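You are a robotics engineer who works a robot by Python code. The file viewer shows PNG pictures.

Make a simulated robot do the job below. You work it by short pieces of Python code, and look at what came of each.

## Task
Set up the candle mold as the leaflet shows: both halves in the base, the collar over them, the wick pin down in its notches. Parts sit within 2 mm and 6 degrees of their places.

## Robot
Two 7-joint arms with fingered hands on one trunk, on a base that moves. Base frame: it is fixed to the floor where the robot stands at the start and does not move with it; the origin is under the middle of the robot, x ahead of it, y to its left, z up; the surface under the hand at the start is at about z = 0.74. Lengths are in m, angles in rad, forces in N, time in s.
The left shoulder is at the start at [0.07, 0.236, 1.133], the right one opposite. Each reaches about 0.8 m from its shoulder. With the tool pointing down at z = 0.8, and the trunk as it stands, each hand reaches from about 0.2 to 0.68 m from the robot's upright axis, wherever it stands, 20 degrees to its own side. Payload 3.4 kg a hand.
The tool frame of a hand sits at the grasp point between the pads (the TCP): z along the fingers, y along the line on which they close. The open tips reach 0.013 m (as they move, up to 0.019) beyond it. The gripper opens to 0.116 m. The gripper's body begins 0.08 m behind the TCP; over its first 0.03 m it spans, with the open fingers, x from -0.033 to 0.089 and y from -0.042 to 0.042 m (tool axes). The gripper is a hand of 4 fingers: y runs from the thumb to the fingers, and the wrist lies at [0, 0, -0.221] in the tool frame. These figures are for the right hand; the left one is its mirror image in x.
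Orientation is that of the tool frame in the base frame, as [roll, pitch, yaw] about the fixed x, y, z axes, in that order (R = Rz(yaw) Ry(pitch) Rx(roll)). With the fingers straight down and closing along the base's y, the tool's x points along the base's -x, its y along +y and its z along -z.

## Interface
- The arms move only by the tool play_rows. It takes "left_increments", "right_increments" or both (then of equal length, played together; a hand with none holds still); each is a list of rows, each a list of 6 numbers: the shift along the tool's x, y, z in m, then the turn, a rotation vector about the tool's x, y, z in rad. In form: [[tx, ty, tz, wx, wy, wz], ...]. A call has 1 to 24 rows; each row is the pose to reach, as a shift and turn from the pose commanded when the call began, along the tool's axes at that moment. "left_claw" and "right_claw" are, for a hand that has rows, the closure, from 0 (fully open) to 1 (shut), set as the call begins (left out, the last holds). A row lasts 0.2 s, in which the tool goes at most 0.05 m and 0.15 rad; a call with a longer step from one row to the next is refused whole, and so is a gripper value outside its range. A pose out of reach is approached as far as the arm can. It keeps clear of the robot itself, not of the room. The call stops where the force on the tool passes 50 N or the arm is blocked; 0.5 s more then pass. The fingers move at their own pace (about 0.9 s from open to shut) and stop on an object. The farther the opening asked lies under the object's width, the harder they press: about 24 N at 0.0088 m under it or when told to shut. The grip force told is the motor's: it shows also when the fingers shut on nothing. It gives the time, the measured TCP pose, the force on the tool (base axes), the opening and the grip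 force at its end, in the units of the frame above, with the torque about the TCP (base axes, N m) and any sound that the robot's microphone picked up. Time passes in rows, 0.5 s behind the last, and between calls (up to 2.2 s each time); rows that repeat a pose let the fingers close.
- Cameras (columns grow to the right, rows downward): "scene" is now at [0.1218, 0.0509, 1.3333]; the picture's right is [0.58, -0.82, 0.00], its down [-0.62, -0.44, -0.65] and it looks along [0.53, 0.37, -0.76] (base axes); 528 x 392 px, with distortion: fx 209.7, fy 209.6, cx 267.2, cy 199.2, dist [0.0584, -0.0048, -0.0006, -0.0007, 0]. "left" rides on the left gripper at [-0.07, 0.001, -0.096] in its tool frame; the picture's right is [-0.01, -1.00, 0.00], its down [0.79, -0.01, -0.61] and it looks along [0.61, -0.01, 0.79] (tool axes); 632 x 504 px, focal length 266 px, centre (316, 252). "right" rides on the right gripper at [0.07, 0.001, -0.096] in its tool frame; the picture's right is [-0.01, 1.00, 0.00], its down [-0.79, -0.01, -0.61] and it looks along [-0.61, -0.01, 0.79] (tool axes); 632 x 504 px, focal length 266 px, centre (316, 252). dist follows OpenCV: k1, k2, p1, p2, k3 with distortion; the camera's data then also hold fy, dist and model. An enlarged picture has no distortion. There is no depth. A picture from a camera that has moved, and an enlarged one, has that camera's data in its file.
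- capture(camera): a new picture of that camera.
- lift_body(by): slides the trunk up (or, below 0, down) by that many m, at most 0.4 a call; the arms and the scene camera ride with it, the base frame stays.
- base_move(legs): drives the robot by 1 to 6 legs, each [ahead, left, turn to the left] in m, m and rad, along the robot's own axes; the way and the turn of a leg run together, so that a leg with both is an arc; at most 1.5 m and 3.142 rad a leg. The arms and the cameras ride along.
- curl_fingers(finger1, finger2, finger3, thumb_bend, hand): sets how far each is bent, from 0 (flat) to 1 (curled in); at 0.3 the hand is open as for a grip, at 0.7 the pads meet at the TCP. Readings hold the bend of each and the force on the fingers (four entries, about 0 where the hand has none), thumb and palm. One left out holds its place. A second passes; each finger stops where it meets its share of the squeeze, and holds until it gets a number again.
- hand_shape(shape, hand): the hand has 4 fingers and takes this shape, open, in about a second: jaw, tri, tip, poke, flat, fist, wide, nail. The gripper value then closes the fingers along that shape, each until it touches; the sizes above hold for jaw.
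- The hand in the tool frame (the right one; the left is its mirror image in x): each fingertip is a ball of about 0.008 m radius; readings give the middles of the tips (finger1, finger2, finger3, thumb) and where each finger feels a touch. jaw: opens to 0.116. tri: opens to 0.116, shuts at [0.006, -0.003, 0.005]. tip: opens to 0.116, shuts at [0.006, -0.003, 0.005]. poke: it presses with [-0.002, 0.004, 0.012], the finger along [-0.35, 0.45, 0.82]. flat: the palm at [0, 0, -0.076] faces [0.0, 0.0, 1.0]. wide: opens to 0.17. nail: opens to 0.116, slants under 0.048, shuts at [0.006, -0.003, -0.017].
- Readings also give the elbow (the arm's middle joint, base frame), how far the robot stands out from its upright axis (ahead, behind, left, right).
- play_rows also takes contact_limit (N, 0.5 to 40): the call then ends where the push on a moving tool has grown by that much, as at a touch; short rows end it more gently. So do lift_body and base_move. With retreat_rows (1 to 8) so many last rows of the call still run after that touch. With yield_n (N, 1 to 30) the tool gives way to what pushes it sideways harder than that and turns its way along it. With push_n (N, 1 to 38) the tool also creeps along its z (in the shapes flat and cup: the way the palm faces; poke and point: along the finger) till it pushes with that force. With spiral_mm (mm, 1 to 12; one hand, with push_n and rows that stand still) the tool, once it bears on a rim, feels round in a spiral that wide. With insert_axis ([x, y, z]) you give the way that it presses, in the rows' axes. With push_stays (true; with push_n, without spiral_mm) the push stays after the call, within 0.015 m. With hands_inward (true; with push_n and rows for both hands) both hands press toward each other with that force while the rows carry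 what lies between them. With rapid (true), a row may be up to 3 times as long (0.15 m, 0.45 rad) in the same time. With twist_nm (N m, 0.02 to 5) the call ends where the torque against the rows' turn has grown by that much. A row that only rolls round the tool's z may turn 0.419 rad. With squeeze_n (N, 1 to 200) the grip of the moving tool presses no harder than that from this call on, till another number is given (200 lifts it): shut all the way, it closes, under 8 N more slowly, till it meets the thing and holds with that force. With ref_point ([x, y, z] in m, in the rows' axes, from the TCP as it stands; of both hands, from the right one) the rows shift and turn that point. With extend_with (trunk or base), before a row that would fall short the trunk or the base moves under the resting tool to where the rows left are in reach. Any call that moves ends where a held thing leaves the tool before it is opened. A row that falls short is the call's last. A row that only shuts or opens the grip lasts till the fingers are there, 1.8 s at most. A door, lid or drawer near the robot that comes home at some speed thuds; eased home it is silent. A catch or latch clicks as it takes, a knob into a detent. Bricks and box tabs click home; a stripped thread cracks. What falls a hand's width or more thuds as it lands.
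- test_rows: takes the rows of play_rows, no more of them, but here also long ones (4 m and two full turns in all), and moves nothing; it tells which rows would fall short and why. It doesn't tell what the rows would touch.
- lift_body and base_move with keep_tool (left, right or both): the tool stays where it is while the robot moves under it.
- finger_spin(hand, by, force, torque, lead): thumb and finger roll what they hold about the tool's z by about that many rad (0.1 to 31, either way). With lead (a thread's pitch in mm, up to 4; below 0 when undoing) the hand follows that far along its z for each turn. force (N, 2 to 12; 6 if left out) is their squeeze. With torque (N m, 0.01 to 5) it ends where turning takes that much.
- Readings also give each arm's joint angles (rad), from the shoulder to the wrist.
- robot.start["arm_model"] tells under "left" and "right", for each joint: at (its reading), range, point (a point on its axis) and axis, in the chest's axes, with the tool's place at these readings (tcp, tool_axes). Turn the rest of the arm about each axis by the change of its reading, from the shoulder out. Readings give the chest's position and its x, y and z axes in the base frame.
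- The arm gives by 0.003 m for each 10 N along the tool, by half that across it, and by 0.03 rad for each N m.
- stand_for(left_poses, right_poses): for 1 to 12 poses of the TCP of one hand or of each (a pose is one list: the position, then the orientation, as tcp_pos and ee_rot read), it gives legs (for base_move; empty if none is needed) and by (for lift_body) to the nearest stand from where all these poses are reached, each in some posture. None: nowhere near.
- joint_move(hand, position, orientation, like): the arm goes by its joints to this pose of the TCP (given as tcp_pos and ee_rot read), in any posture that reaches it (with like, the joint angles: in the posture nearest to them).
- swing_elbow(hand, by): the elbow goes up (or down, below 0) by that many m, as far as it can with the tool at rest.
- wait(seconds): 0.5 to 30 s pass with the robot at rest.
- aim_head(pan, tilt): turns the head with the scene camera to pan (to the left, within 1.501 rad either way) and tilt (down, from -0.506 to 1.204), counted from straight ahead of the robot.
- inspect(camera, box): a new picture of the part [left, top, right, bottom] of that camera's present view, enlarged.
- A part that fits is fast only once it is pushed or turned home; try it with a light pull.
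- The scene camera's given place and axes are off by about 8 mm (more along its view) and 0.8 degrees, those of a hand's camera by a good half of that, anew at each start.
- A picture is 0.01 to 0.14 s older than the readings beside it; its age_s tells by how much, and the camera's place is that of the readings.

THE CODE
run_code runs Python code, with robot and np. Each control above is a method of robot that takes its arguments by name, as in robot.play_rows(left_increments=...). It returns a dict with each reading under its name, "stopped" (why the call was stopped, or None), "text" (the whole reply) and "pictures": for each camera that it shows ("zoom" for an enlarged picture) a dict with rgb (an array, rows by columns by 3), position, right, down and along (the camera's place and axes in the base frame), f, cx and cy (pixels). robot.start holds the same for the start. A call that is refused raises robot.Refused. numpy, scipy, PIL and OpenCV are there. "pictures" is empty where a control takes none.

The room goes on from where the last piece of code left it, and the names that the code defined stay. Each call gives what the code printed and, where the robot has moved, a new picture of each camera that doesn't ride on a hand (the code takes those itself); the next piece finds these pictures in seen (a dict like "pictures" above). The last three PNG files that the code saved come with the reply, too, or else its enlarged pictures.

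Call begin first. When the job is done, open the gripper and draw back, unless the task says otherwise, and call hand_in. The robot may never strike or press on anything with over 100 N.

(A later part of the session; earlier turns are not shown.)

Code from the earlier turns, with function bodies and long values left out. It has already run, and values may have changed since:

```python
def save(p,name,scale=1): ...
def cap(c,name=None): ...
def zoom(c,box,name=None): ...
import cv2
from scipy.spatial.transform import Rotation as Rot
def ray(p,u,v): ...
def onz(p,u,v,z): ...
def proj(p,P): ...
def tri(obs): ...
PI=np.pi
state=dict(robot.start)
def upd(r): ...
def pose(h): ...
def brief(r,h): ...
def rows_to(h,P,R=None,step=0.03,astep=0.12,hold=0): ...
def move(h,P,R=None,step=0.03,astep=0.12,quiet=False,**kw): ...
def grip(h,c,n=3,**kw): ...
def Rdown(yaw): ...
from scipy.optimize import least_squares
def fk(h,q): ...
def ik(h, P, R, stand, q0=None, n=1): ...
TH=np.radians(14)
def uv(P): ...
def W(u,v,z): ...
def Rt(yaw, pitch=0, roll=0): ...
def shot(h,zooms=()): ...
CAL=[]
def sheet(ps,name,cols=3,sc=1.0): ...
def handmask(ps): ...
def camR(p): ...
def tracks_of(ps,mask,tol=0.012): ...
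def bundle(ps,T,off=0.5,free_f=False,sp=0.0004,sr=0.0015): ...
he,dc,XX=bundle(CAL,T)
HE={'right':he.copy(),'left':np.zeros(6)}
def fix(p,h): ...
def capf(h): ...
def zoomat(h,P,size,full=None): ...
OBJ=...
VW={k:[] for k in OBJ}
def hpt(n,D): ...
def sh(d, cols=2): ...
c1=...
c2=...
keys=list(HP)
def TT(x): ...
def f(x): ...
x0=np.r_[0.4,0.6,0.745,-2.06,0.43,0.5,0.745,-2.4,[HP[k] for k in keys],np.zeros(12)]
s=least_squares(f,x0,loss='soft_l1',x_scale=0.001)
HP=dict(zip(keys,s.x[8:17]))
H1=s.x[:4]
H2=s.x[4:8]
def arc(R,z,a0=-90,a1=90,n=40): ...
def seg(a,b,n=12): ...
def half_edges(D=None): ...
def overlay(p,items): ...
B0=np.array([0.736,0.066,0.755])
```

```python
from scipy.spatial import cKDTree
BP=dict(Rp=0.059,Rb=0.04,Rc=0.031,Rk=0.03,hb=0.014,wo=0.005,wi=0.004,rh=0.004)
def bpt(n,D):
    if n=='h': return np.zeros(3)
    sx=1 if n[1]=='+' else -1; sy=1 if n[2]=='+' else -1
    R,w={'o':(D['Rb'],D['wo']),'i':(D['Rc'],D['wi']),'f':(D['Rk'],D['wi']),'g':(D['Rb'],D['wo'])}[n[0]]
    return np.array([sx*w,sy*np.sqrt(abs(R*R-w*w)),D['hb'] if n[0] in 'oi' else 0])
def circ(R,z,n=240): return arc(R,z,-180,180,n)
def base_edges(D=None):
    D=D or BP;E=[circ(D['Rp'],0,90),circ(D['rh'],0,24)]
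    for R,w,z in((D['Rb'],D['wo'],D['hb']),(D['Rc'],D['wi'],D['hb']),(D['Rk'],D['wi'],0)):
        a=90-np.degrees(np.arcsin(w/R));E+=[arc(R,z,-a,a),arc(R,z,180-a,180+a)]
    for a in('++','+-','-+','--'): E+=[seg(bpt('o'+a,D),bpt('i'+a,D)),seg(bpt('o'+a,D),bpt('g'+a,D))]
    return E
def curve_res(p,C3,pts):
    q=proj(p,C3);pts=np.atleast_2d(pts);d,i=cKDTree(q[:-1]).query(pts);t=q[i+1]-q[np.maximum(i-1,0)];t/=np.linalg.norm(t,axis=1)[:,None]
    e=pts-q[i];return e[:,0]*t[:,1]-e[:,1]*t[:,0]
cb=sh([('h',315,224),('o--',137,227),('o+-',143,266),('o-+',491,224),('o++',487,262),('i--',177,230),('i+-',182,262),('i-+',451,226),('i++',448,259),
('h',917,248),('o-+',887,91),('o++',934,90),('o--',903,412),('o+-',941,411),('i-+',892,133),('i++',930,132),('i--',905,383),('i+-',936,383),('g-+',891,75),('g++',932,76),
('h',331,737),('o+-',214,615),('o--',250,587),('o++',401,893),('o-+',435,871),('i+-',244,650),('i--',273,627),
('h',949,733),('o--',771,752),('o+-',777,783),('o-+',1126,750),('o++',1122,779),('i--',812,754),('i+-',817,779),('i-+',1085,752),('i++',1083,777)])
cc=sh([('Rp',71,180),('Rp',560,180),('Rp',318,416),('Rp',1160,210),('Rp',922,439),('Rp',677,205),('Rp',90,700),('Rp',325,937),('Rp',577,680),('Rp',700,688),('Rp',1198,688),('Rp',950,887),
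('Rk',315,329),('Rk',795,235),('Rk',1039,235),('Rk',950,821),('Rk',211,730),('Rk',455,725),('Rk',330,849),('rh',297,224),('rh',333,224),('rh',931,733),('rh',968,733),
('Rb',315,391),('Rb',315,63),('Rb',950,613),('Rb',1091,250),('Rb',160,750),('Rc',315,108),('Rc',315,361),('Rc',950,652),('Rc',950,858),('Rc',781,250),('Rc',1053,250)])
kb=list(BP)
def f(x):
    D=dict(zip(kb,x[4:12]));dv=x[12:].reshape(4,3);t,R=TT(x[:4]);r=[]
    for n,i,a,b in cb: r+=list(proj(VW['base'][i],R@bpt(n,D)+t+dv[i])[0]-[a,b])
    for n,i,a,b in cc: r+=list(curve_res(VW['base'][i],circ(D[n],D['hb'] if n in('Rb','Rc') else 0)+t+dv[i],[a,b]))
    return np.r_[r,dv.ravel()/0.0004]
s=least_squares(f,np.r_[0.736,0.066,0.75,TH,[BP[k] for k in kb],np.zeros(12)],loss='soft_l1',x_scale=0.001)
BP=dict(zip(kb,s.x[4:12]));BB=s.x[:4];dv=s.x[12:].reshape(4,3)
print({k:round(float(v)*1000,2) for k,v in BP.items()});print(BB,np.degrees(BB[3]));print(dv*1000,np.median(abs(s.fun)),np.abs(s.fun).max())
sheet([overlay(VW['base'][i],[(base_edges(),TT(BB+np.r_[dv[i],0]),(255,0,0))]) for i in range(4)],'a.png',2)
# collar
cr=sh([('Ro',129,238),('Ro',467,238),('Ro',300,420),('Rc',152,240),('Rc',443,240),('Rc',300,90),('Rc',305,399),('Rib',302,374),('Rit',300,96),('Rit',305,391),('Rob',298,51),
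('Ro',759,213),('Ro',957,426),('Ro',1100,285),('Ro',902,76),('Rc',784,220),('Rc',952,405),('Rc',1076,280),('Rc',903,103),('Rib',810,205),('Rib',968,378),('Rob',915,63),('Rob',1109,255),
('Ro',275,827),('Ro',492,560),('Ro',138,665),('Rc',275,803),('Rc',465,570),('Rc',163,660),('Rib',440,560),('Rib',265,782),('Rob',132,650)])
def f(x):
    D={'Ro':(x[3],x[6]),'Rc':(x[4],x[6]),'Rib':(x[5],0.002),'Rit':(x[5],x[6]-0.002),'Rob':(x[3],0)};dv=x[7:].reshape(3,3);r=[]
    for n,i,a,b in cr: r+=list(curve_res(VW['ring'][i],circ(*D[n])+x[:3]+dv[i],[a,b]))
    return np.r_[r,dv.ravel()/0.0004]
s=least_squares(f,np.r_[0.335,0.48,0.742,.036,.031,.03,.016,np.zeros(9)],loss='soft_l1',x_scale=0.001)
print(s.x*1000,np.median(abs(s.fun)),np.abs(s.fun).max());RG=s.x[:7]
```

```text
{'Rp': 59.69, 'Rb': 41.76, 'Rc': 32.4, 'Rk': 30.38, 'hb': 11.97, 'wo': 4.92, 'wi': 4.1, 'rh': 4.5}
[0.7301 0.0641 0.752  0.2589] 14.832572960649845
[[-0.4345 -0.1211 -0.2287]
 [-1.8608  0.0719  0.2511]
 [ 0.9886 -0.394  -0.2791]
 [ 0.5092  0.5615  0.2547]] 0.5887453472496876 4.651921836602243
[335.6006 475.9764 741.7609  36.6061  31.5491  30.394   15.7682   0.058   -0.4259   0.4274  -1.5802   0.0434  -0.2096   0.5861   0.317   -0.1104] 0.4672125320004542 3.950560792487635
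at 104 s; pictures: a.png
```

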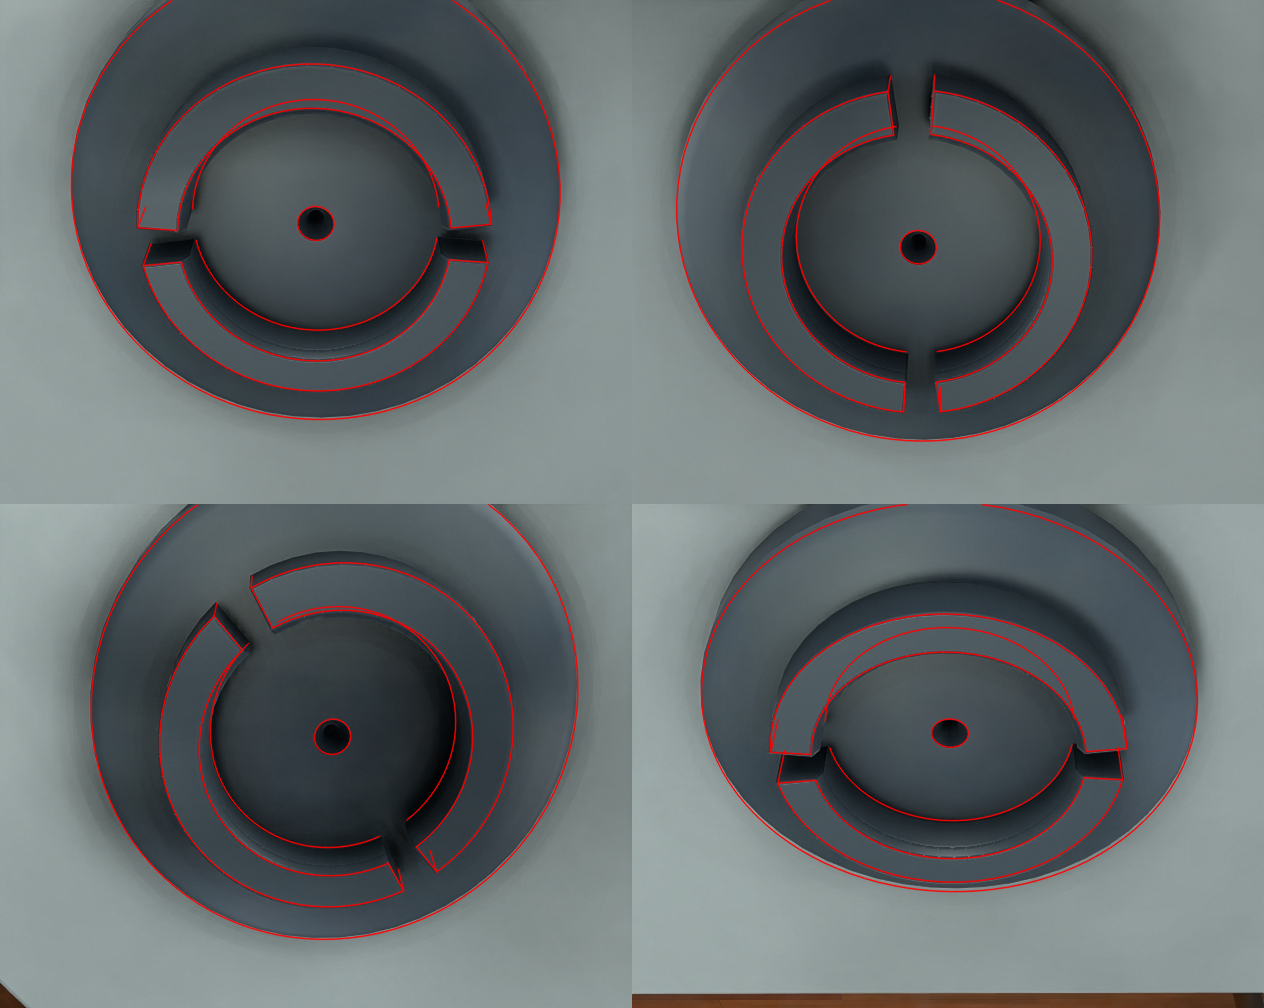

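```python
r=move('right',W(0.62,-0.10,1.03),Rt(14))
def Rlook(az,el,h='left'): # fingers along az/el (deg), camera on top
    a,e=np.radians([az,el]);z=np.array([np.cos(a)*np.cos(e),np.sin(a)*np.cos(e),np.sin(e)])
    up=np.array([0,0,1.])-z*z[2];up/=np.linalg.norm(up);x=-up if h=='left' else up
    return np.c_[x,np.cross(z,x),z]
def stand():
    a=state['robot x, y, heading'];c=state['chest position'];return (c[0],c[1],a[2],c[2])
for P,az,el in [((0.15,0.5,0.88),-20,0),((0.15,0.5,0.88),-10,-10),((0.15,0.45,0.88),-10,-10)]:
    q,e,m,elb=ik('left',P,Rlook(az,el),stand(),n=5);print(q.round(2),e,m,elb)
    print(robot.test_rows(left_increments=rows_to('left',P,Rlook(az,el),0.05,0.15)[:24])['text'])
```

```text
t 106.0 stop: None pos [0.6254, 0.0542, 1.0299] rot [-3.139, -0.001, -2.898] F [-0.1, -0.5, -0.1] T [0.03, 0.0, 0.0] w 0.1153 gf 0.1 ff [0.0, 0.1, 0.0, 0.0, 0.0, 0.0]
[ 2.97  2.44  2.57  1.64 -0.66  0.87  2.55] 0.021899079742126605 4.440892098500626e-16 [-0.2922  0.4064  1.0422]
left hand would fall short: row 13, 14 (row 13: joint 7 at its end (1 is at the shoulder); short by 0.029 m and 0.122 rad; another posture of the arm reaches the last pose; with extend_with the robot looks for a place from which the rows are in reach)
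left fingertips at the last pose, as now bent (base frame): [[0.176, 0.561, 0.9], [0.176, 0.561, 0.862], [0.131, 0.437, 0.862], [0.131, 0.437, 0.9]]
[ 2.97  2.35  2.52  1.79  2.39 -0.6  -0.45] 8.239403937255961e-05 1.965538842796377e-12 [-0.3078  0.4178  1.0579]
left hand would fall short: row 12 (row 12: joint 7 at its end (1 is at the shoulder); short by 0.037 m and 0.14 rad; another posture of the arm reaches the last pose; with extend_with the robot looks for a place from which the rows are in reach)
left fingertips at the last pose, as now bent (base frame): [[0.169, 0.564, 0.899], [0.162, 0.565, 0.862], [0.139, 0.435, 0.862], [0.146, 0.434, 0.899]]
[ 2.97  2.26  2.34  1.9  -0.51  0.44  2.44] 0.00011795973646820795 1.3781211283259154e-08 [-0.3205  0.4241  1.0717]
left hand would fall short: row 5, 6, 7, 8, 9, 10, 11, 12 (row 5: joint 4 at its end (1 is at the shoulder); short by 0.011 m and 0.035 rad; another posture of the arm reaches the last pose; with extend_with the robot looks for a place from which the rows are in reach)
left fingertips at the last pose, as now bent (base frame): [[0.169, 0.514, 0.899], [0.162, 0.515, 0.862], [0.139, 0.385, 0.861], [0.146, 0.384, 0.899]]
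at 106 s; pictures: scene
```

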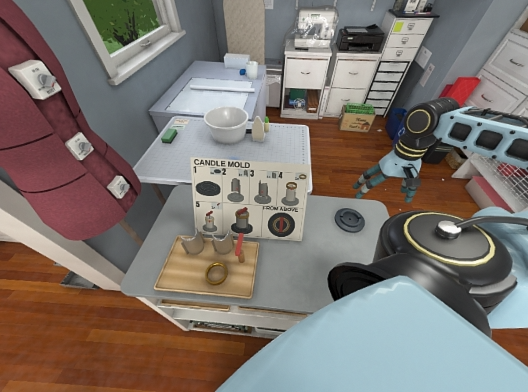

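```python
def Rlook2(az,el): return Rlook(az,el)@Rot.from_euler('z',PI).as_matrix()
PL=np.array([0.16,0.50,0.88])
q,e,m,elb=ik('left',PL,Rlook2(-12,-38),stand(),n=4);print(q.round(2),e,m,elb)
r=move('left',[-0.05,0.62,1.05],Rt(165))
t=robot.test_rows(left_increments=rows_to('left',PL,Rlook2(-12,-38),0.05,0.15)[:24])['text'];print(t)
if 'fall short' not in t:
    r=move('left',PL,Rlook2(-12,-38));print(r['left_joint angles'],r['left_elbow'])
pl=capf('left');save(pl,'a.png')
```

```text
[ 0.25  0.99 -0.98  2.08 -1.93  0.52  0.97] 3.594235133100147e-05 0.4375138413167514 [-0.3003  0.4937  1.1014]
t 110.1 stop: None pos [-0.0506, 0.6191, 1.0517] rot [3.141, 0.006, -0.264] F [0.3, 0.4, 0.2] T [-0.02, 0.03, 0.0] w 0.1158 gf 0.1 ff [0.0, 0.0, 0.0, 0.0, 0.1, 0.0]
left hand would fall short: row 7 (row 7: joint 1, 2 at its end (1 is at the shoulder); short by 0.041 m and 0.122 rad; another posture of the arm reaches the last pose; with extend_with the robot looks for a place from which the rows are in reach)
left fingertips at the last pose, as now bent (base frame): [[0.14, 0.439, 0.863], [0.163, 0.434, 0.893], [0.19, 0.563, 0.893], [0.167, 0.568, 0.863]]
at 110 s; pictures: scene, a.png
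```

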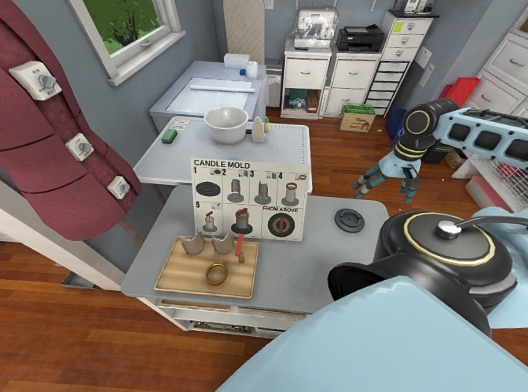

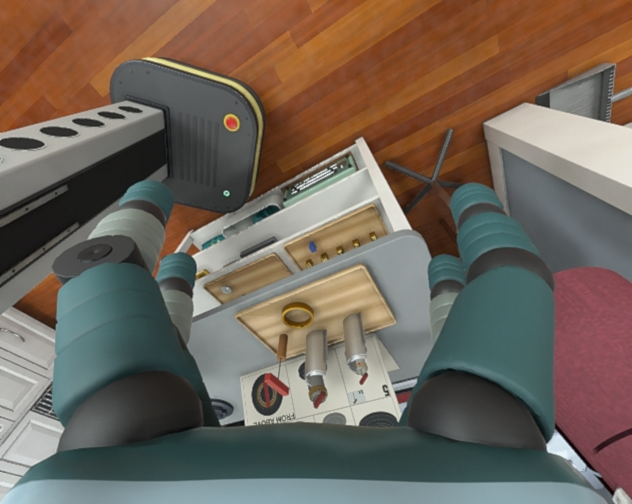

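```python
def eul(R): return [float(a) for a in Rot.from_matrix(R).as_euler('xyz')]
Pm=[0.05,0.56,0.93]
q,e,m,elb=ik('left',Pm,Rlook2(-12,-45),stand(),q0=q,n=1);print(q.round(2),e,m,elb,state['left_joint angles'])
r=upd(robot.joint_move(hand='left',position=Pm,orientation=eul(Rlook2(-12,-45)),like=[float(a) for a in q]));brief(r,'left');print(r['left_joint angles'],r['left_elbow'])
t=robot.test_rows(left_increments=rows_to('left',PL,Rlook2(-12,-38),0.05,0.15)[:24])['text'];print(t)
if 'fall short' not in t:
    r=move('left',PL,Rlook2(-12,-38));print(r['left_joint angles'],r['left_elbow'])
pl=capf('left');save(pl,'a.png')
```

```text
[ 0.29  1.47 -0.9   2.2  -1.36  0.53  0.62] 3.2182970981616106e-05 0.3153836761794122 [-0.3605  0.4981  1.22  ] [-0.754, 1.778, 0.745, 2.274, -1.473, 1.461, 1.1]
t 112.9 stop: None pos [0.0497, 0.5608, 0.9302] rot [-3.139, -0.789, -0.214] F [0.2, 0.3, 0.3] T [0.0, -0.01, -0.01] w 0.1158 gf 0.0 ff [0.1, 0.0, 0.0, 0.1, 0.1, 0.0]
[-1.18, 1.639, 0.604, 2.26, -1.246, 0.476, 0.616] [-0.3609, 0.5085, 1.2285]
left hand would fall short: row 3 (row 3: joint 1, 2 at its end (1 is at the shoulder); short by 0.033 m and 0.035 rad; another posture of the arm reaches the last pose; with extend_with the robot looks for a place from which the rows are in reach)
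left fingertips at the last pose, as now bent (base frame): [[0.139, 0.436, 0.862], [0.162, 0.432, 0.891], [0.189, 0.561, 0.891], [0.166, 0.566, 0.861]]
at 113 s; pictures: scene, a.png
```

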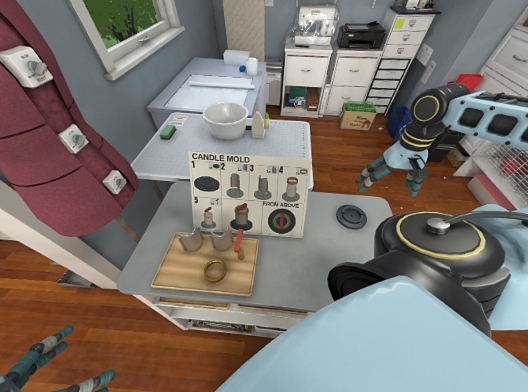

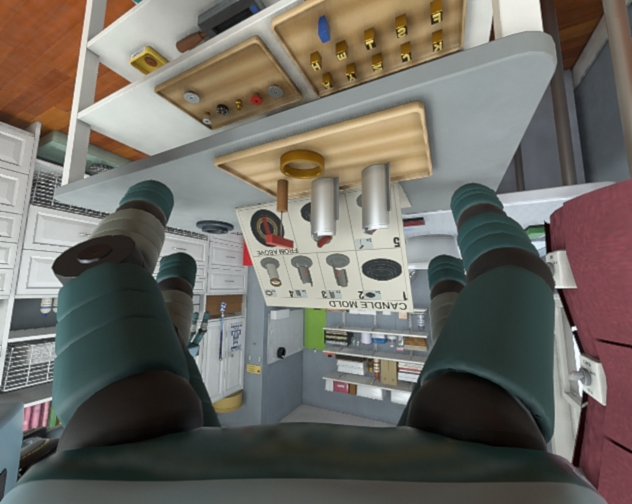

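```python
print(state['chest position'],state['right_tcp_pos'])
q,e,m,elb=ik('left',PL,Rlook2(-15,-38),stand(),q0=[0.25,0.99,-0.98,2.08,-1.93,0.52,0.97],n=1);print(q.round(2),e,m,elb)
r=upd(robot.swing_elbow(hand='left',by=-0.1));print(r['stopped'],r['left_joint angles'],r['left_elbow'])
t=robot.test_rows(left_increments=rows_to('left',PL,Rlook2(-15,-38),0.02,0.15)[:24])['text'];print(t)
if 'fall short' not in t:
    r=move('left',PL,Rlook2(-15,-38),step=0.02);print(r['left_joint angles'],r['left_elbow'])
pl=capf('left');save(pl,'a.png')
```

```text
[0.0257, 0.1597, 1.238] [0.6256, 0.0538, 1.03]
[ 0.38  1.04 -1.06  2.12 -1.83  0.54  0.95] 3.369543372433761e-05 0.3959561142195329 [-0.3005  0.5104  1.0966]
None [-1.18, 1.642, 0.599, 2.258, -1.246, 0.473, 0.616] [-0.3593, 0.5089, 1.2305]
left hand would fall short: row 6, 7 (row 6: joint 1, 2 at its end (1 is at the shoulder); short by 0.011 m and 0.017 rad; another posture of the arm reaches the last pose; with extend_with the robot looks for a place from which the rows are in reach)
left fingertips at the last pose, as now bent (base frame): [[0.135, 0.439, 0.861], [0.158, 0.433, 0.891], [0.192, 0.561, 0.891], [0.169, 0.567, 0.861]]
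at 113 s; pictures: scene, a.png
```

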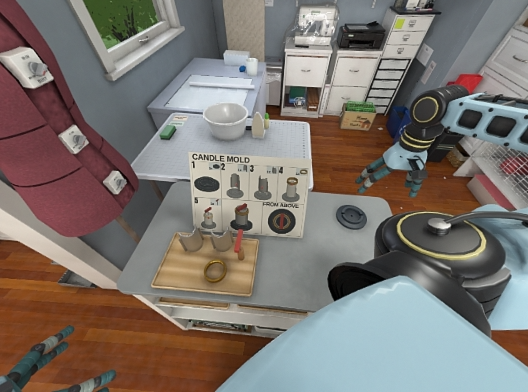

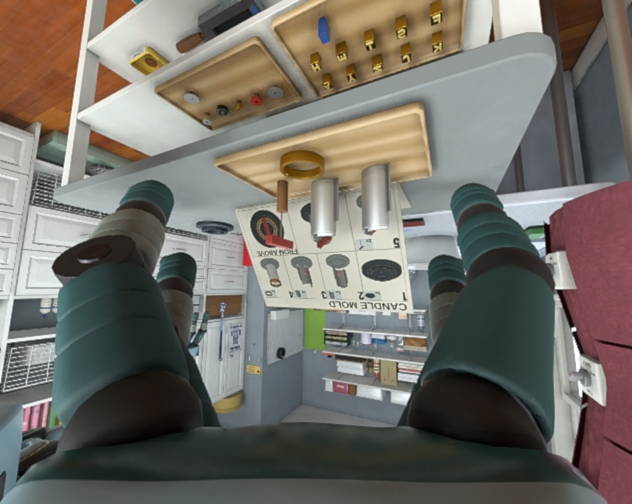

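```python
def fkw(h,q):
    st=stand();Rz=Rot.from_euler('z',st[2]).as_matrix();c=np.array([st[0],st[1],st[3]]);p,r,pts=fk(h,q);return Rz@p+c,Rz@r,pts@Rz.T+c
qa=np.array(state['left_joint angles']);path=np.array([uv(fkw('left',qa+(q-qa)*s_)[0]) for s_ in np.linspace(0,1,7)]);print(path)
if path[:,0].max()<0.33 and path[:,2].min()>0.82:
    r=upd(robot.joint_move(hand='left',position=[float(a) for a in PL],orientation=eul(Rlook2(-15,-38)),like=[float(a) for a in q]));brief(r,'left');print(r['left_joint angles'],r['left_elbow'])
pl=capf('left');save(pl,'a.png')
```

```text
[[0.1857 0.529  0.9314]
 [0.1693 0.5537 0.9179]
 [0.1669 0.5599 0.9043]
 [0.181  0.5492 0.892 ]
 [0.2091 0.5242 0.8838]
 [0.2439 0.4882 0.8807]
 [0.2761 0.4465 0.8804]]
t 115.9 stop: None pos [0.1588, 0.4999, 0.8801] rot [3.141, -0.907, -0.263] F [0.4, -0.7, 0.2] T [-0.01, -0.05, -0.01] w 0.1158 gf 0.1 ff [0.0, 0.1, 0.0, 0.1, 0.0, 0.0]
[0.356, 1.033, -1.033, 2.126, -1.857, 0.553, 0.96] [-0.303, 0.5086, 1.0924]
at 116 s; pictures: scene, a.png
```

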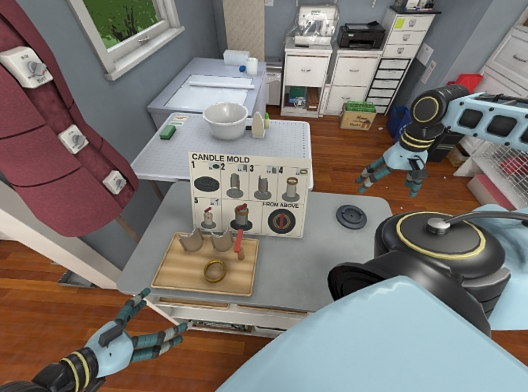

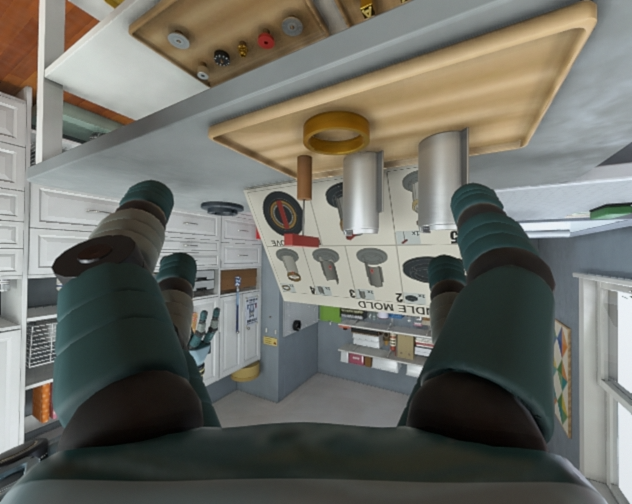

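```python
PP=dict(L=0.075,w=0.012,h=0.014)
def ppt(n,D): return np.array([(1 if n[0]=='+' else -1)*D['L']/2,(1 if n[1]=='+' else -1)*D['w']/2,0 if n[2]=='t' else -D['h']])
cp=sh([('--t',122,212),('-+t',203,208),('--b',156,170),('-+b',230,170),('++b',313,487),('-+b',730,264),('++b',1072,432),('++t',1058,483),('+-t',130,747),('++t',187,801),('-+t',694,571),('-+b',739,547),('++b',987,972)])
DVT=np.array([[.29,-.14,.3],[-1.67,.4,-.2],[.41,.29,.41],[-.14,-1.38,-.74]])/1000
def f(x):
    t,R=TT(x[:6]);D=dict(zip(PP,x[6:9]));r=[]
    for n,i,a,b in cp: r+=list(proj(VW['pin'][i],R@ppt(n,D)+t+DVT[i])[0]-[a,b])
    return np.array(r)
s=least_squares(f,[0.41,0.42,0.87,TH,0,0,.075,.012,.014],x_scale=0.001);print(s.x,np.degrees(s.x[3:6]),np.abs(s.fun).max())
PIN=s.x[:6];PP=dict(zip(PP,s.x[6:9]))
print('holder top',tri([(VW['pin'][0],318,216),(VW['pin'][1],957-632,215),(VW['pin'][3],954-632,711-504)]))
t,R=TT(PIN);print('bar ends',R@ppt('-+t',PP)+t,R@ppt('++t',PP)+t)
for nm,Hh in(('h1',H1),('h2',H2)):
    c=np.array([np.cos(Hh[3]),np.sin(Hh[3]),0]);G=Hh[:3]+0.0274*c+[0,0,0.096];print(nm,G,uv(G))
    for sg in(1,-1):
        yaw=np.degrees(Hh[3])+(-90 if sg==1 else 90)
        R=Rt(yaw);P=G-R@[0.019,0,0.005]
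        q,e,m,elb=ik('right',P,R,stand(),q0=[1.55,0.68,-1.75,1.88,1.49,-1.39,0.44-np.radians((yaw-14+180)%360-180)]);print('  y.c',round(R[:,1]@c),'yaw',round(yaw),q.round(2),round(e,4))
```

```text
[ 0.4107  0.4143  0.8695  0.2533 -0.0025 -0.013   0.0734  0.0131  0.0148] [14.5145 -0.1433 -0.7459] 3.4408844898459847
holder top (array([0.411 , 0.4151, 0.8012]), [0.0006, 0.0013, 0.0009])
bar ends [0.3735 0.4115 0.869 ] [0.4445 0.4298 0.8699]
h1 [0.3859 0.5743 0.8378] [0.5134 0.4639 0.8378]
  y.c 1 yaw -209 [ 1.22  0.27 -1.58  1.07  1.32 -1.32 -2.33] 0.0
  y.c -1 yaw -29 [ 1.18  0.37 -1.51  1.14  1.27 -1.35  0.76] 0.0
h2 [0.4155 0.4798 0.8376] [0.5192 0.365  0.8376]
  y.c 1 yaw -228 [ 1.17  0.64 -1.58  1.55  1.25 -1.32 -1.89] 0.0
  y.c -1 yaw -48 [ 1.11  0.76 -1.51  1.63  1.22 -1.34  1.21] 0.0
at 116 s; pictures: none, as the robot has not moved
```

```python
r=move('right',W(0.56,0.20,1.05),Rt(40))
c=np.array([np.cos(H2[3]),np.sin(H2[3]),0]);G2=H2[:3]+0.0274*c+[0,0,0.096];RG2=Rt(np.degrees(H2[3])-90);P2=G2-RG2@[0.019,0,0.005]
r=move('right',P2+[0,0,0.12],RG2);print(r['right_joint angles'])
def curl(**kw):
    r=upd(robot.curl_fingers(hand='right',**kw));print(r['stopped'],r['right_bend'],np.array(r['right_fingertips']).tolist(),r['right_finger forces'],r['right_grip_width'],r['right_grip_force']);return r
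for b in(0.64,0.7,0.76,0.64): r=curl(finger1=b,thumb_bend=b,finger2=0.35,finger3=0.35)
pr=capf('right');pl=zoomat('left',G2+[0,0,0.04],0.25)
sheet([pr,pl['rgb'][::-1,::-1]],'a.png',2)
```

```text
t 118.6 stop: None pos [0.4966, 0.3291, 1.0508] rot [-3.136, -0.002, -2.453] F [-0.6, 0.1, 0.1] T [-0.02, 0.02, 0.05] w 0.1153 gf 0.0 ff [0.0, 0.0, 0.1, 0.1, 0.0, 0.0]
t 122.1 stop: None pos [0.4, 0.4959, 0.9629] rot [-3.14, 0.008, -0.83] F [-0.1, 0.0, -0.2] T [-0.02, -0.04, 0.0] w 0.1153 gf 0.0 ff [0.1, 0.0, 0.0, 0.0, 0.0, 0.1]
[1.201, 0.717, -1.276, 1.747, 1.304, -1.653, -1.855]
None [0.64, 0.35, 0.35, 0.64] [[0.0184, 0.0168, 0.0051], [-0.0189, 0.0593, 0.0051], [-0.0191, -0.0589, 0.0036], [0.0196, -0.017, 0.0049]] [0.0, 0.1, 0.1, 0.0, 0.0, 0.1] 0.0194 0.0
None [0.7, 0.35, 0.35, 0.7] [[0.0187, 0.009, 0.0049], [-0.0189, 0.0593, 0.0051], [-0.0191, -0.0589, 0.0036], [0.0191, -0.0076, 0.0054]] [0.1, 0.0, 0.0, 0.0, 0.0, 0.0] 0.0018 0.0
None [0.71, 0.35, 0.35, 0.74] [[0.0193, 0.0066, 0.0028], [-0.0189, 0.0593, 0.0051], [-0.0191, -0.0589, 0.0036], [0.0204, -0.0053, 0.0036]] [0.0, 0.0, 0.0, 0.0, 0.1, 0.0] 0.0001 0.0
None [0.64, 0.35, 0.35, 0.64] [[0.0186, 0.0155, 0.0038], [-0.0189, 0.0593, 0.0051], [-0.0191, -0.0589, 0.0036], [0.0192, -0.017, 0.0056]] [0.0, 0.0, 0.0, 0.0, 0.0, 0.1] 0.0176 0.1
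at 127 s; pictures: scene, a.png
```

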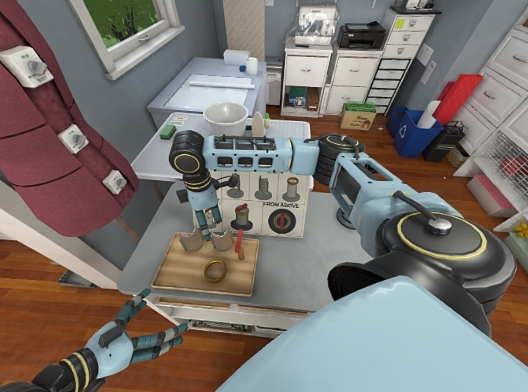

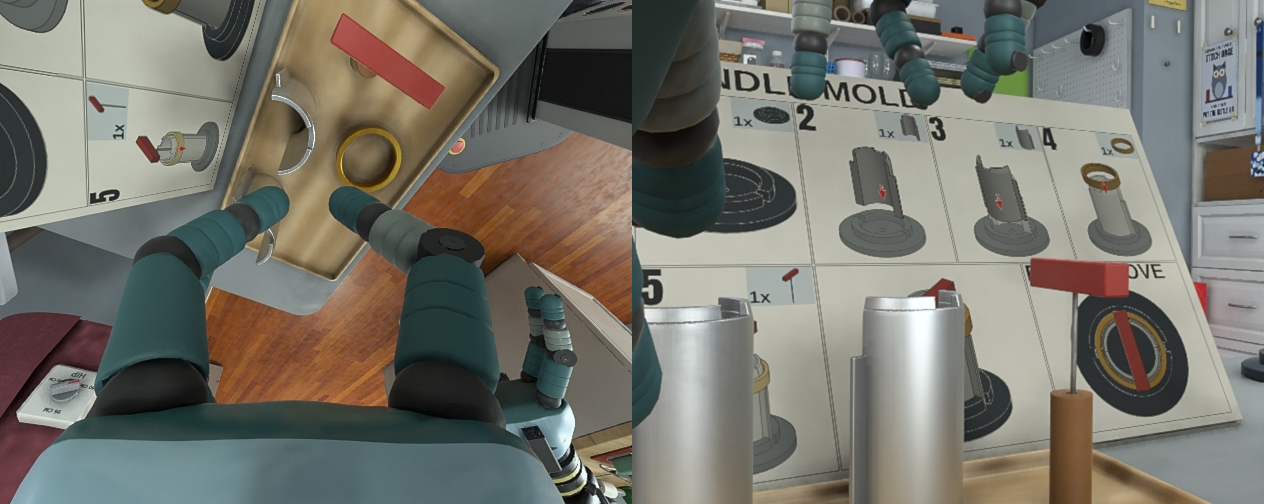

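```python
def ball_edges(p,C,r=0.008):
    d=C-p['position'];d/=np.linalg.norm(d);a=np.cross(d,[1,0,0.1]);a/=np.linalg.norm(a);b=np.cross(d,a);t=np.linspace(0,2*PI,30)
    return C+r*(np.outer(np.cos(t),a)+np.outer(np.sin(t),b))
I0=(np.zeros(3),np.eye(3))
def tips_items(p,h='right'):
    t,R=pose(h);return ([ball_edges(p,t+R@np.array(a)) for a in state[h+'_fingertips']],I0,(0,255,255))
r=move('right',P2+[0,0,0.036],RG2,step=0.015)
upd(robot.wait(seconds=0.5))
z=zoomat('right',G2+[0,0,0.0]-0.008*c,0.10);zl=zoomat('left',G2+[0,0,0.0],0.14)
sheet([z,overlay(z,[(half_edges(),TT(H2),(255,0,0)),tips_items(z)]),overlay(zl,[(half_edges(),TT(H2),(255,0,0)),tips_items(zl)])[::-1,::-1],capf('right')],'a.png',2)
```

```text
t 128.8 stop: None pos [0.4046, 0.4938, 0.8797] rot [3.138, -0.004, -0.833] F [0.4, 0.2, 0.3] T [0.0, 0.03, -0.02] w 0.0177 gf 0.1 ff [0.0, 0.0, 0.0, 0.0, 0.0, 0.0]
at 129 s; pictures: scene, a.png
```

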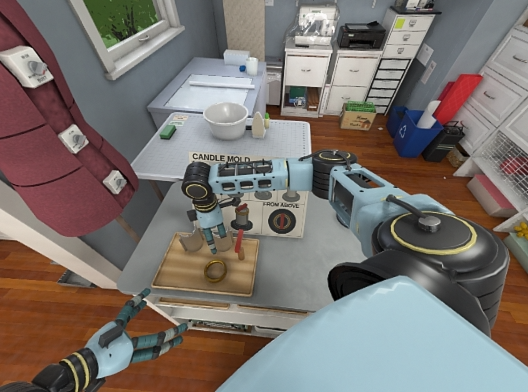

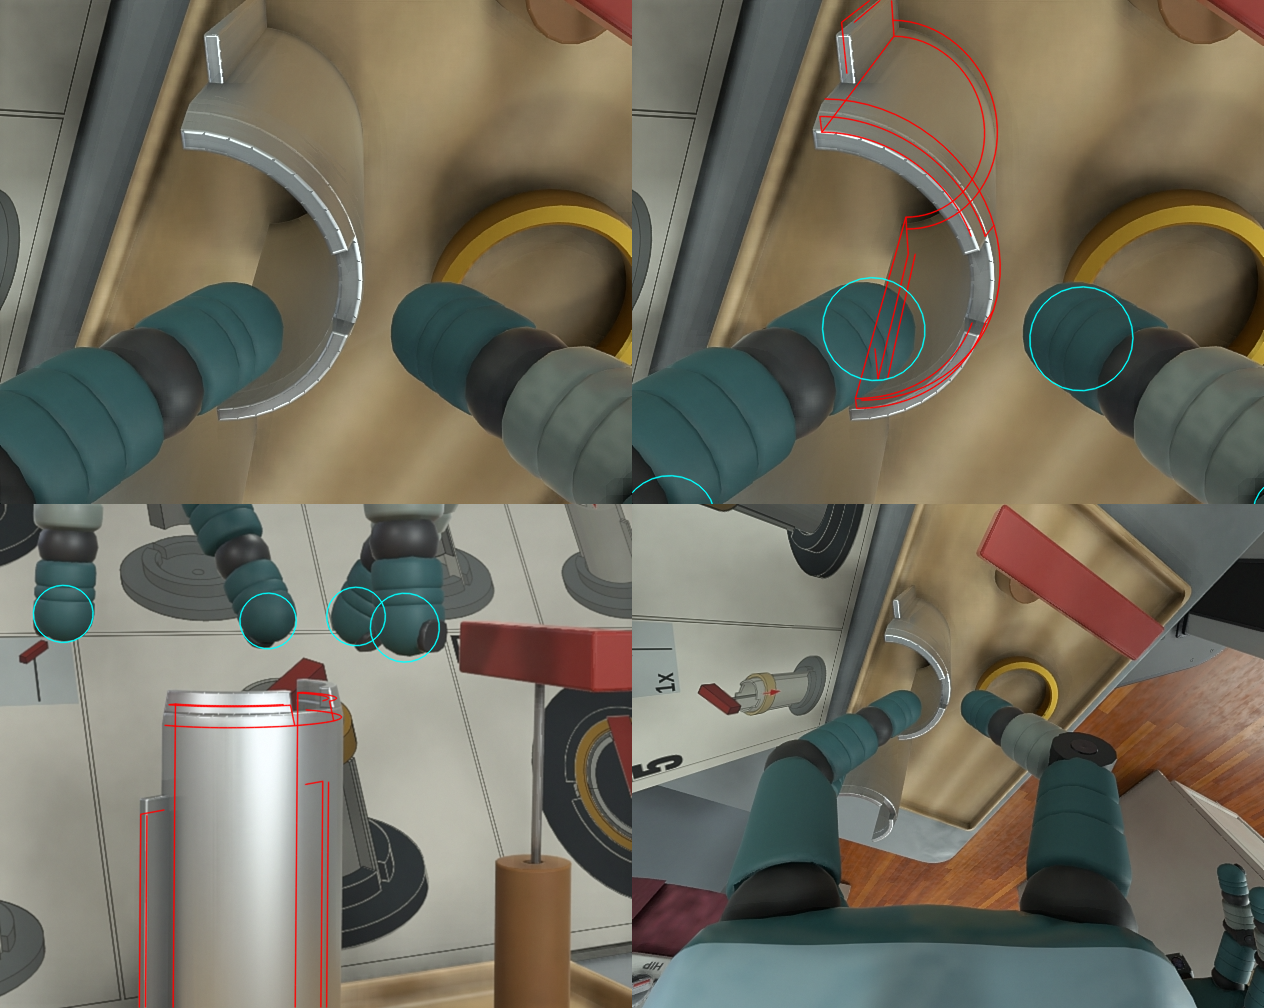

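```python
def fit_half(obs,x0,tilt=False,D=None,curves=()):
    D=D or HP
    def f(x):
        t,R=TT(x);r=[]
        for p,n,a,b in obs: r+=list(proj(p,R@hpt(n,D)+t)[0]-[a+.5,b+.5])
        for p,Rr,zz,a,b in curves: r+=list(curve_res(p,arc(Rr,zz,-95,95,200)@R.T+t,[a+.5,b+.5]))
        return np.array(r)
    x0=np.r_[x0[:4],0,0] if tilt and len(x0)==4 else np.array(x0)
    s=least_squares(f,x0,loss='soft_l1',x_scale=0.001)
    print('fit',s.x[:3],np.degrees(s.x[3:]),'res med/max',np.median(abs(s.fun)).round(2),abs(s.fun).max().round(2));return s.x
ob=[(z,*a) for a in [('eo+',184,130),('ei+',183,148),('no+',347,250),('ni+',335,256),('eo-',221,419),('ei-',220,409),('no-',344,336),('ni-',331,331),('r0+',206,36),('rt+',218,36),('rw+',268,27)]]
H2b=fit_half(ob,H2);fit_half(ob,H2,True)
print(H2,state['chest position'])
zl2=zoomat('left',H2[:3]+[0,0,0.06],0.16)
sheet([overlay(z,[(half_edges(),TT(H2b),(255,0,0))]),overlay(zl2,[(half_edges(),TT(H2b),(255,0,0))])[::-1,::-1]],'a.png',2)
```

```text
fit [0.435  0.5004 0.7425] [-138.111] res med/max 1.16 6.06
fit [0.4349 0.4996 0.7423] [-137.8992   -0.4842    0.0594] res med/max 0.68 5.71
[ 0.4358  0.4981  0.7416 -2.4059] [0.0254, 0.1624, 1.2369]
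at 129 s; pictures: a.png
```

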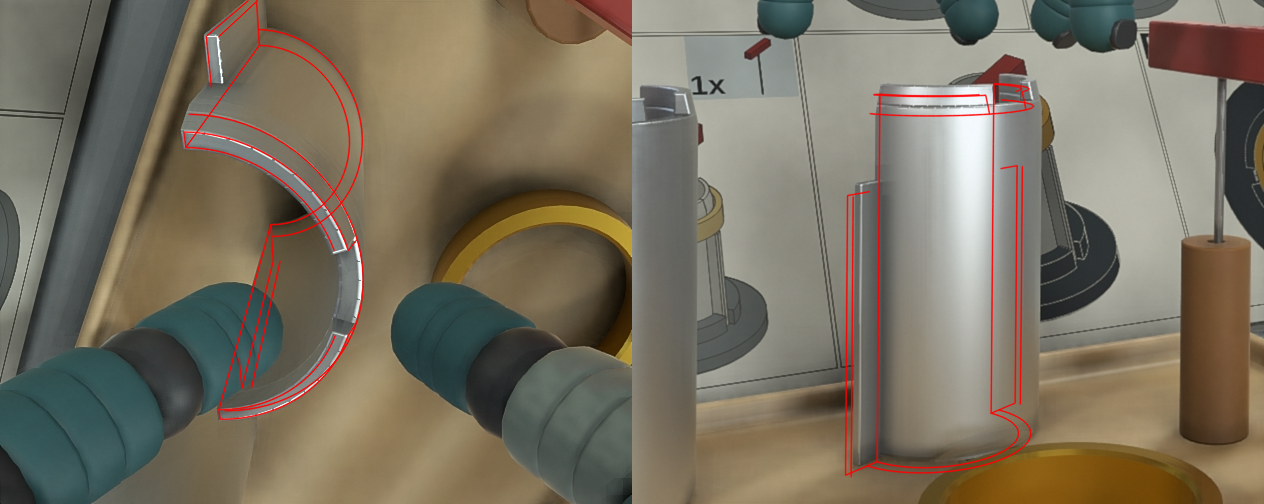

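```python
HE['right'][0]+=0.0012
def refix(p):
    q=dict(p);C,R=p['raw'];q['position']=C;q['right'],q['down'],q['along']=R.T;return fix(q,p['hand'])
z=refix(z);H2b=fit_half([(z,*a[1:]) for a in ob],H2)
def grasp_pose(Hh,sg=1,zg=0.096):
    c=np.array([np.cos(Hh[3]),np.sin(Hh[3]),0]);G=Hh[:3]+0.0274*c+[0,0,zg];R=Rt(np.degrees(Hh[3])-90*sg);return G-R@[0.019,0,0.005],R,G
P2,RG2,G2=grasp_pose(H2b)
print(P2-pose('right')[0])
r=move('right',P2+[0,0,0.03],RG2,step=0.01)
r=move('right',P2,RG2,step=0.005,contact_limit=3)
upd(robot.wait(seconds=0.5));print(P2-pose('right')[0])
z=zoomat('right',G2,0.10);zl=zoomat('left',G2,0.14)
sheet([overlay(z,[(half_edges(),TT(H2b),(255,0,0)),tips_items(z)]),zl['rgb'][::-1,::-1]],'a.png',2)
```

```text
fit [0.4342 0.4996 0.7425] [-138.111] res med/max 1.16 6.06
[-0.0034  0.0018 -0.0362]
t 130.1 stop: None pos [0.4005, 0.4951, 0.8736] rot [-3.136, 0.002, -0.841] F [0.8, 0.9, 0.7] T [-0.02, 0.02, 0.02] w 0.0177 gf 0.0 ff [0.0, 0.1, 0.0, 0.0, 0.0, 0.1]
t 132.0 stop: None pos [0.4028, 0.4961, 0.8425] rot [3.139, 0.004, -0.842] F [-0.2, -1.0, -0.9] T [-0.02, -0.01, 0.0] w 0.0177 gf 0.0 ff [0.0, 0.0, 0.0, 0.1, 0.0, 0.0]
[-0.0017 -0.0008  0.0011]
at 133 s; pictures: scene, a.png
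```

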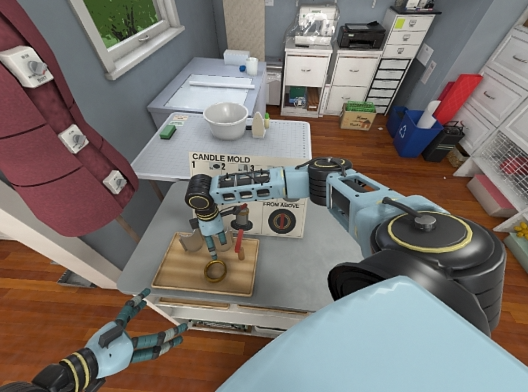

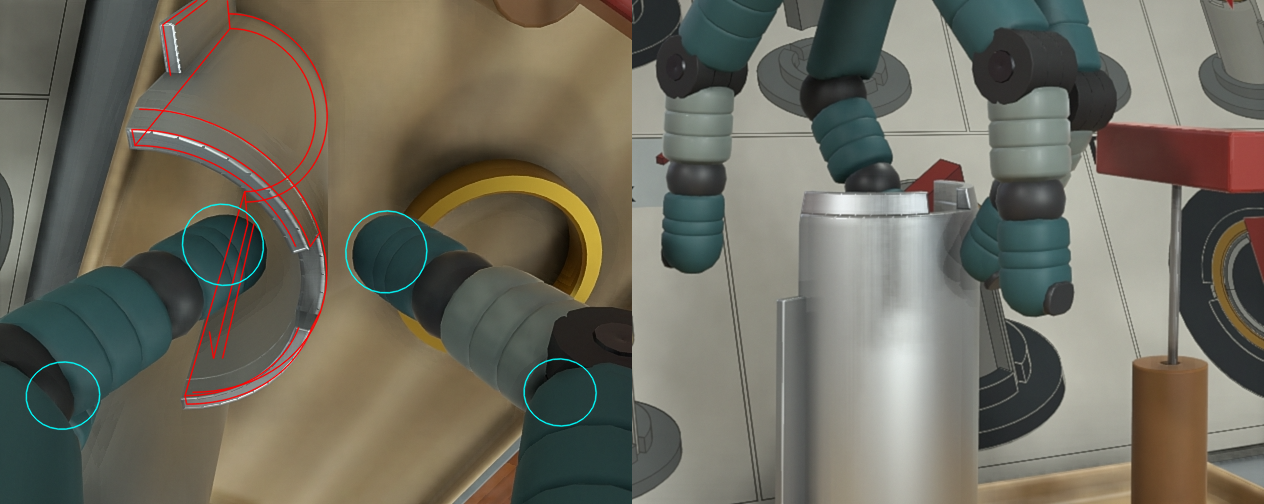

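```python
for p in CAL[:3]+CAL[-3:]:
    t,R=p['tcp'];print(R.T@(p['position']-t),Rot.from_matrix(R.T@camR(p)).as_rotvec())
def nudge(h,d=(0,0,0),w=(0,0,0),n=1,hold=0,world=False,quiet=False,**kw):
    d=np.array(d,float);w=np.array(w,float)
    if world: R=pose(h)[1];d=R.T@d;w=R.T@w
    rows=[list(np.r_[d,w]*(i+1)/n) for i in range(n)]+[list(np.r_[d,w])]*hold
    r=upd(robot.play_rows(**{h+'_increments':rows},**kw))
    if not quiet or r['stopped']: brief(r,h)
    return r
nudge('right',(0,0.0013,0),n=2)
curl(finger1=0.67,thumb_bend=0.67)
z0=zoomat('right',G2,0.10)
r=curl(finger1=0.8,thumb_bend=0.8);brief(r,'right')
z=zoomat('right',G2,0.10);zl=zoomat('left',G2,0.14)
sheet([z0,overlay(z,[(half_edges(),TT(H2b),(255,0,0))]),zl['rgb'][::-1,::-1]],'a.png',2)
```

```text
[ 0.0707  0.0002 -0.097 ] [-0.5107 -0.5141  1.52  ]
[ 0.0691  0.0015 -0.0967] [-0.5078 -0.512   1.5201]
[ 0.0696 -0.     -0.0967] [-0.5093 -0.514   1.5175]
[ 0.0688  0.0003 -0.0978] [-0.5092 -0.5144  1.5163]
[ 0.0705 -0.0002 -0.0957] [-0.5061 -0.5129  1.5206]
[ 0.0696  0.0005 -0.0967] [-0.5079 -0.5127  1.5199]
t 133.2 stop: None pos [0.4005, 0.4958, 0.8446] rot [3.141, 0.004, -0.842] F [-0.6, -0.6, 0.1] T [0.01, -0.03, 0.04] w 0.0177 gf 0.0 ff [0.0, 0.0, 0.0, 0.0, 0.0, 0.1]
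None [0.67, 0.35, 0.35, 0.67] [[0.0194, 0.0122, 0.0046], [-0.0189, 0.0593, 0.0051], [-0.0191, -0.0589, 0.0036], [0.0195, -0.0128, 0.0051]] [0.0, 0.1, 0.0, 0.0, 0.0, 0.0] 0.0101 0.1
None [0.62, 0.35, 0.35, 0.84] [[0.0194, 0.0191, 0.0061], [-0.0189, 0.0593, 0.0051], [-0.0191, -0.0589, 0.0036], [0.0188, 0.0056, -0.005]] [14.6, 0.0, 0.1, 0.0, 13.7, 0.0] 0.0012 14.2
t 135.2 stop: None pos [0.4002, 0.4956, 0.8443] rot [3.137, 0.004, -0.842] F [-0.1, 0.0, 0.1] T [-0.03, 0.08, -0.04] w 0.0012 gf 14.2 ff [14.6, 0.0, 0.1, 0.0, 13.7, 0.0]
at 135 s; pictures: scene, a.png
```

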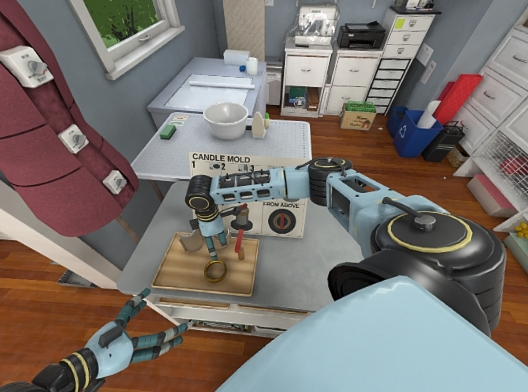

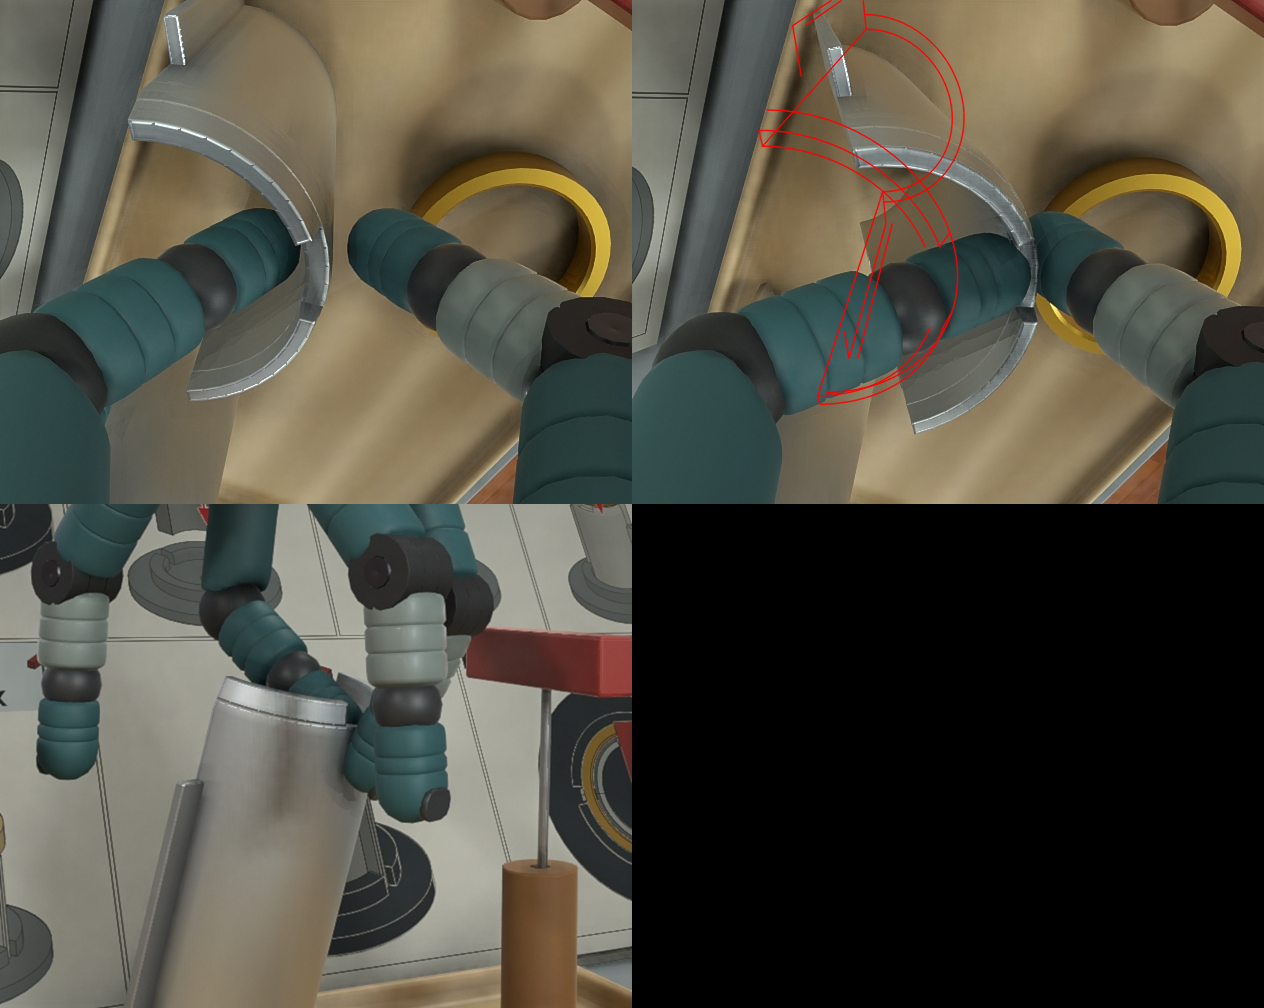

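```python
zl2=zoomat('left',H2[:3]+[0,0,0.06],0.16)
z2=zoomat('right',H2b[:3]+[0,0,0.07],0.13)
ob=[(z,n,a-632,b) for n,a,b in [('eo+',855,150),('ei+',858,167),('no+',1031,244),('eo-',915,433),('ei-',912,423),('no-',1035,322),('ni-',1022,321),('r0+',828,48),('rt+',841,47),('bi-',861,222)]]
Ht=fit_half(ob,H2b,True)
t,R=TT(Ht);tp,Rp=pose('right')
for a in state['right_fingertips']: print('tip in half frame',R.T@(tp+Rp@np.array(a)-t))
print('apex bottom',R@[0.0294,0,0]+t,'rib bottoms',R@hpt('b0+',HP)+t,R@hpt('b0-',HP)+t)
sheet([z2,overlay(z2,[(half_edges(),TT(Ht),(255,0,0))]),overlay(zl2,[(half_edges(),TT(Ht),(255,0,0))])[::-1,::-1]],'a.png',2)
```

```text
fit [0.4365 0.5109 0.7523] [-133.0783   11.7576   -8.6279] res med/max 0.58 4.47
tip in half frame [ 0.0335 -0.0012  0.0974]
tip in half frame [ 0.0688 -0.0432  0.1066]
tip in half frame [-0.0455 -0.0323  0.0784]
tip in half frame [ 0.0176 -0.0009  0.1047]
apex bottom [0.417  0.4902 0.745 ] rib bottoms [0.4642 0.4853 0.7512] [0.4088 0.5366 0.7535]
at 135 s; pictures: a.png
```

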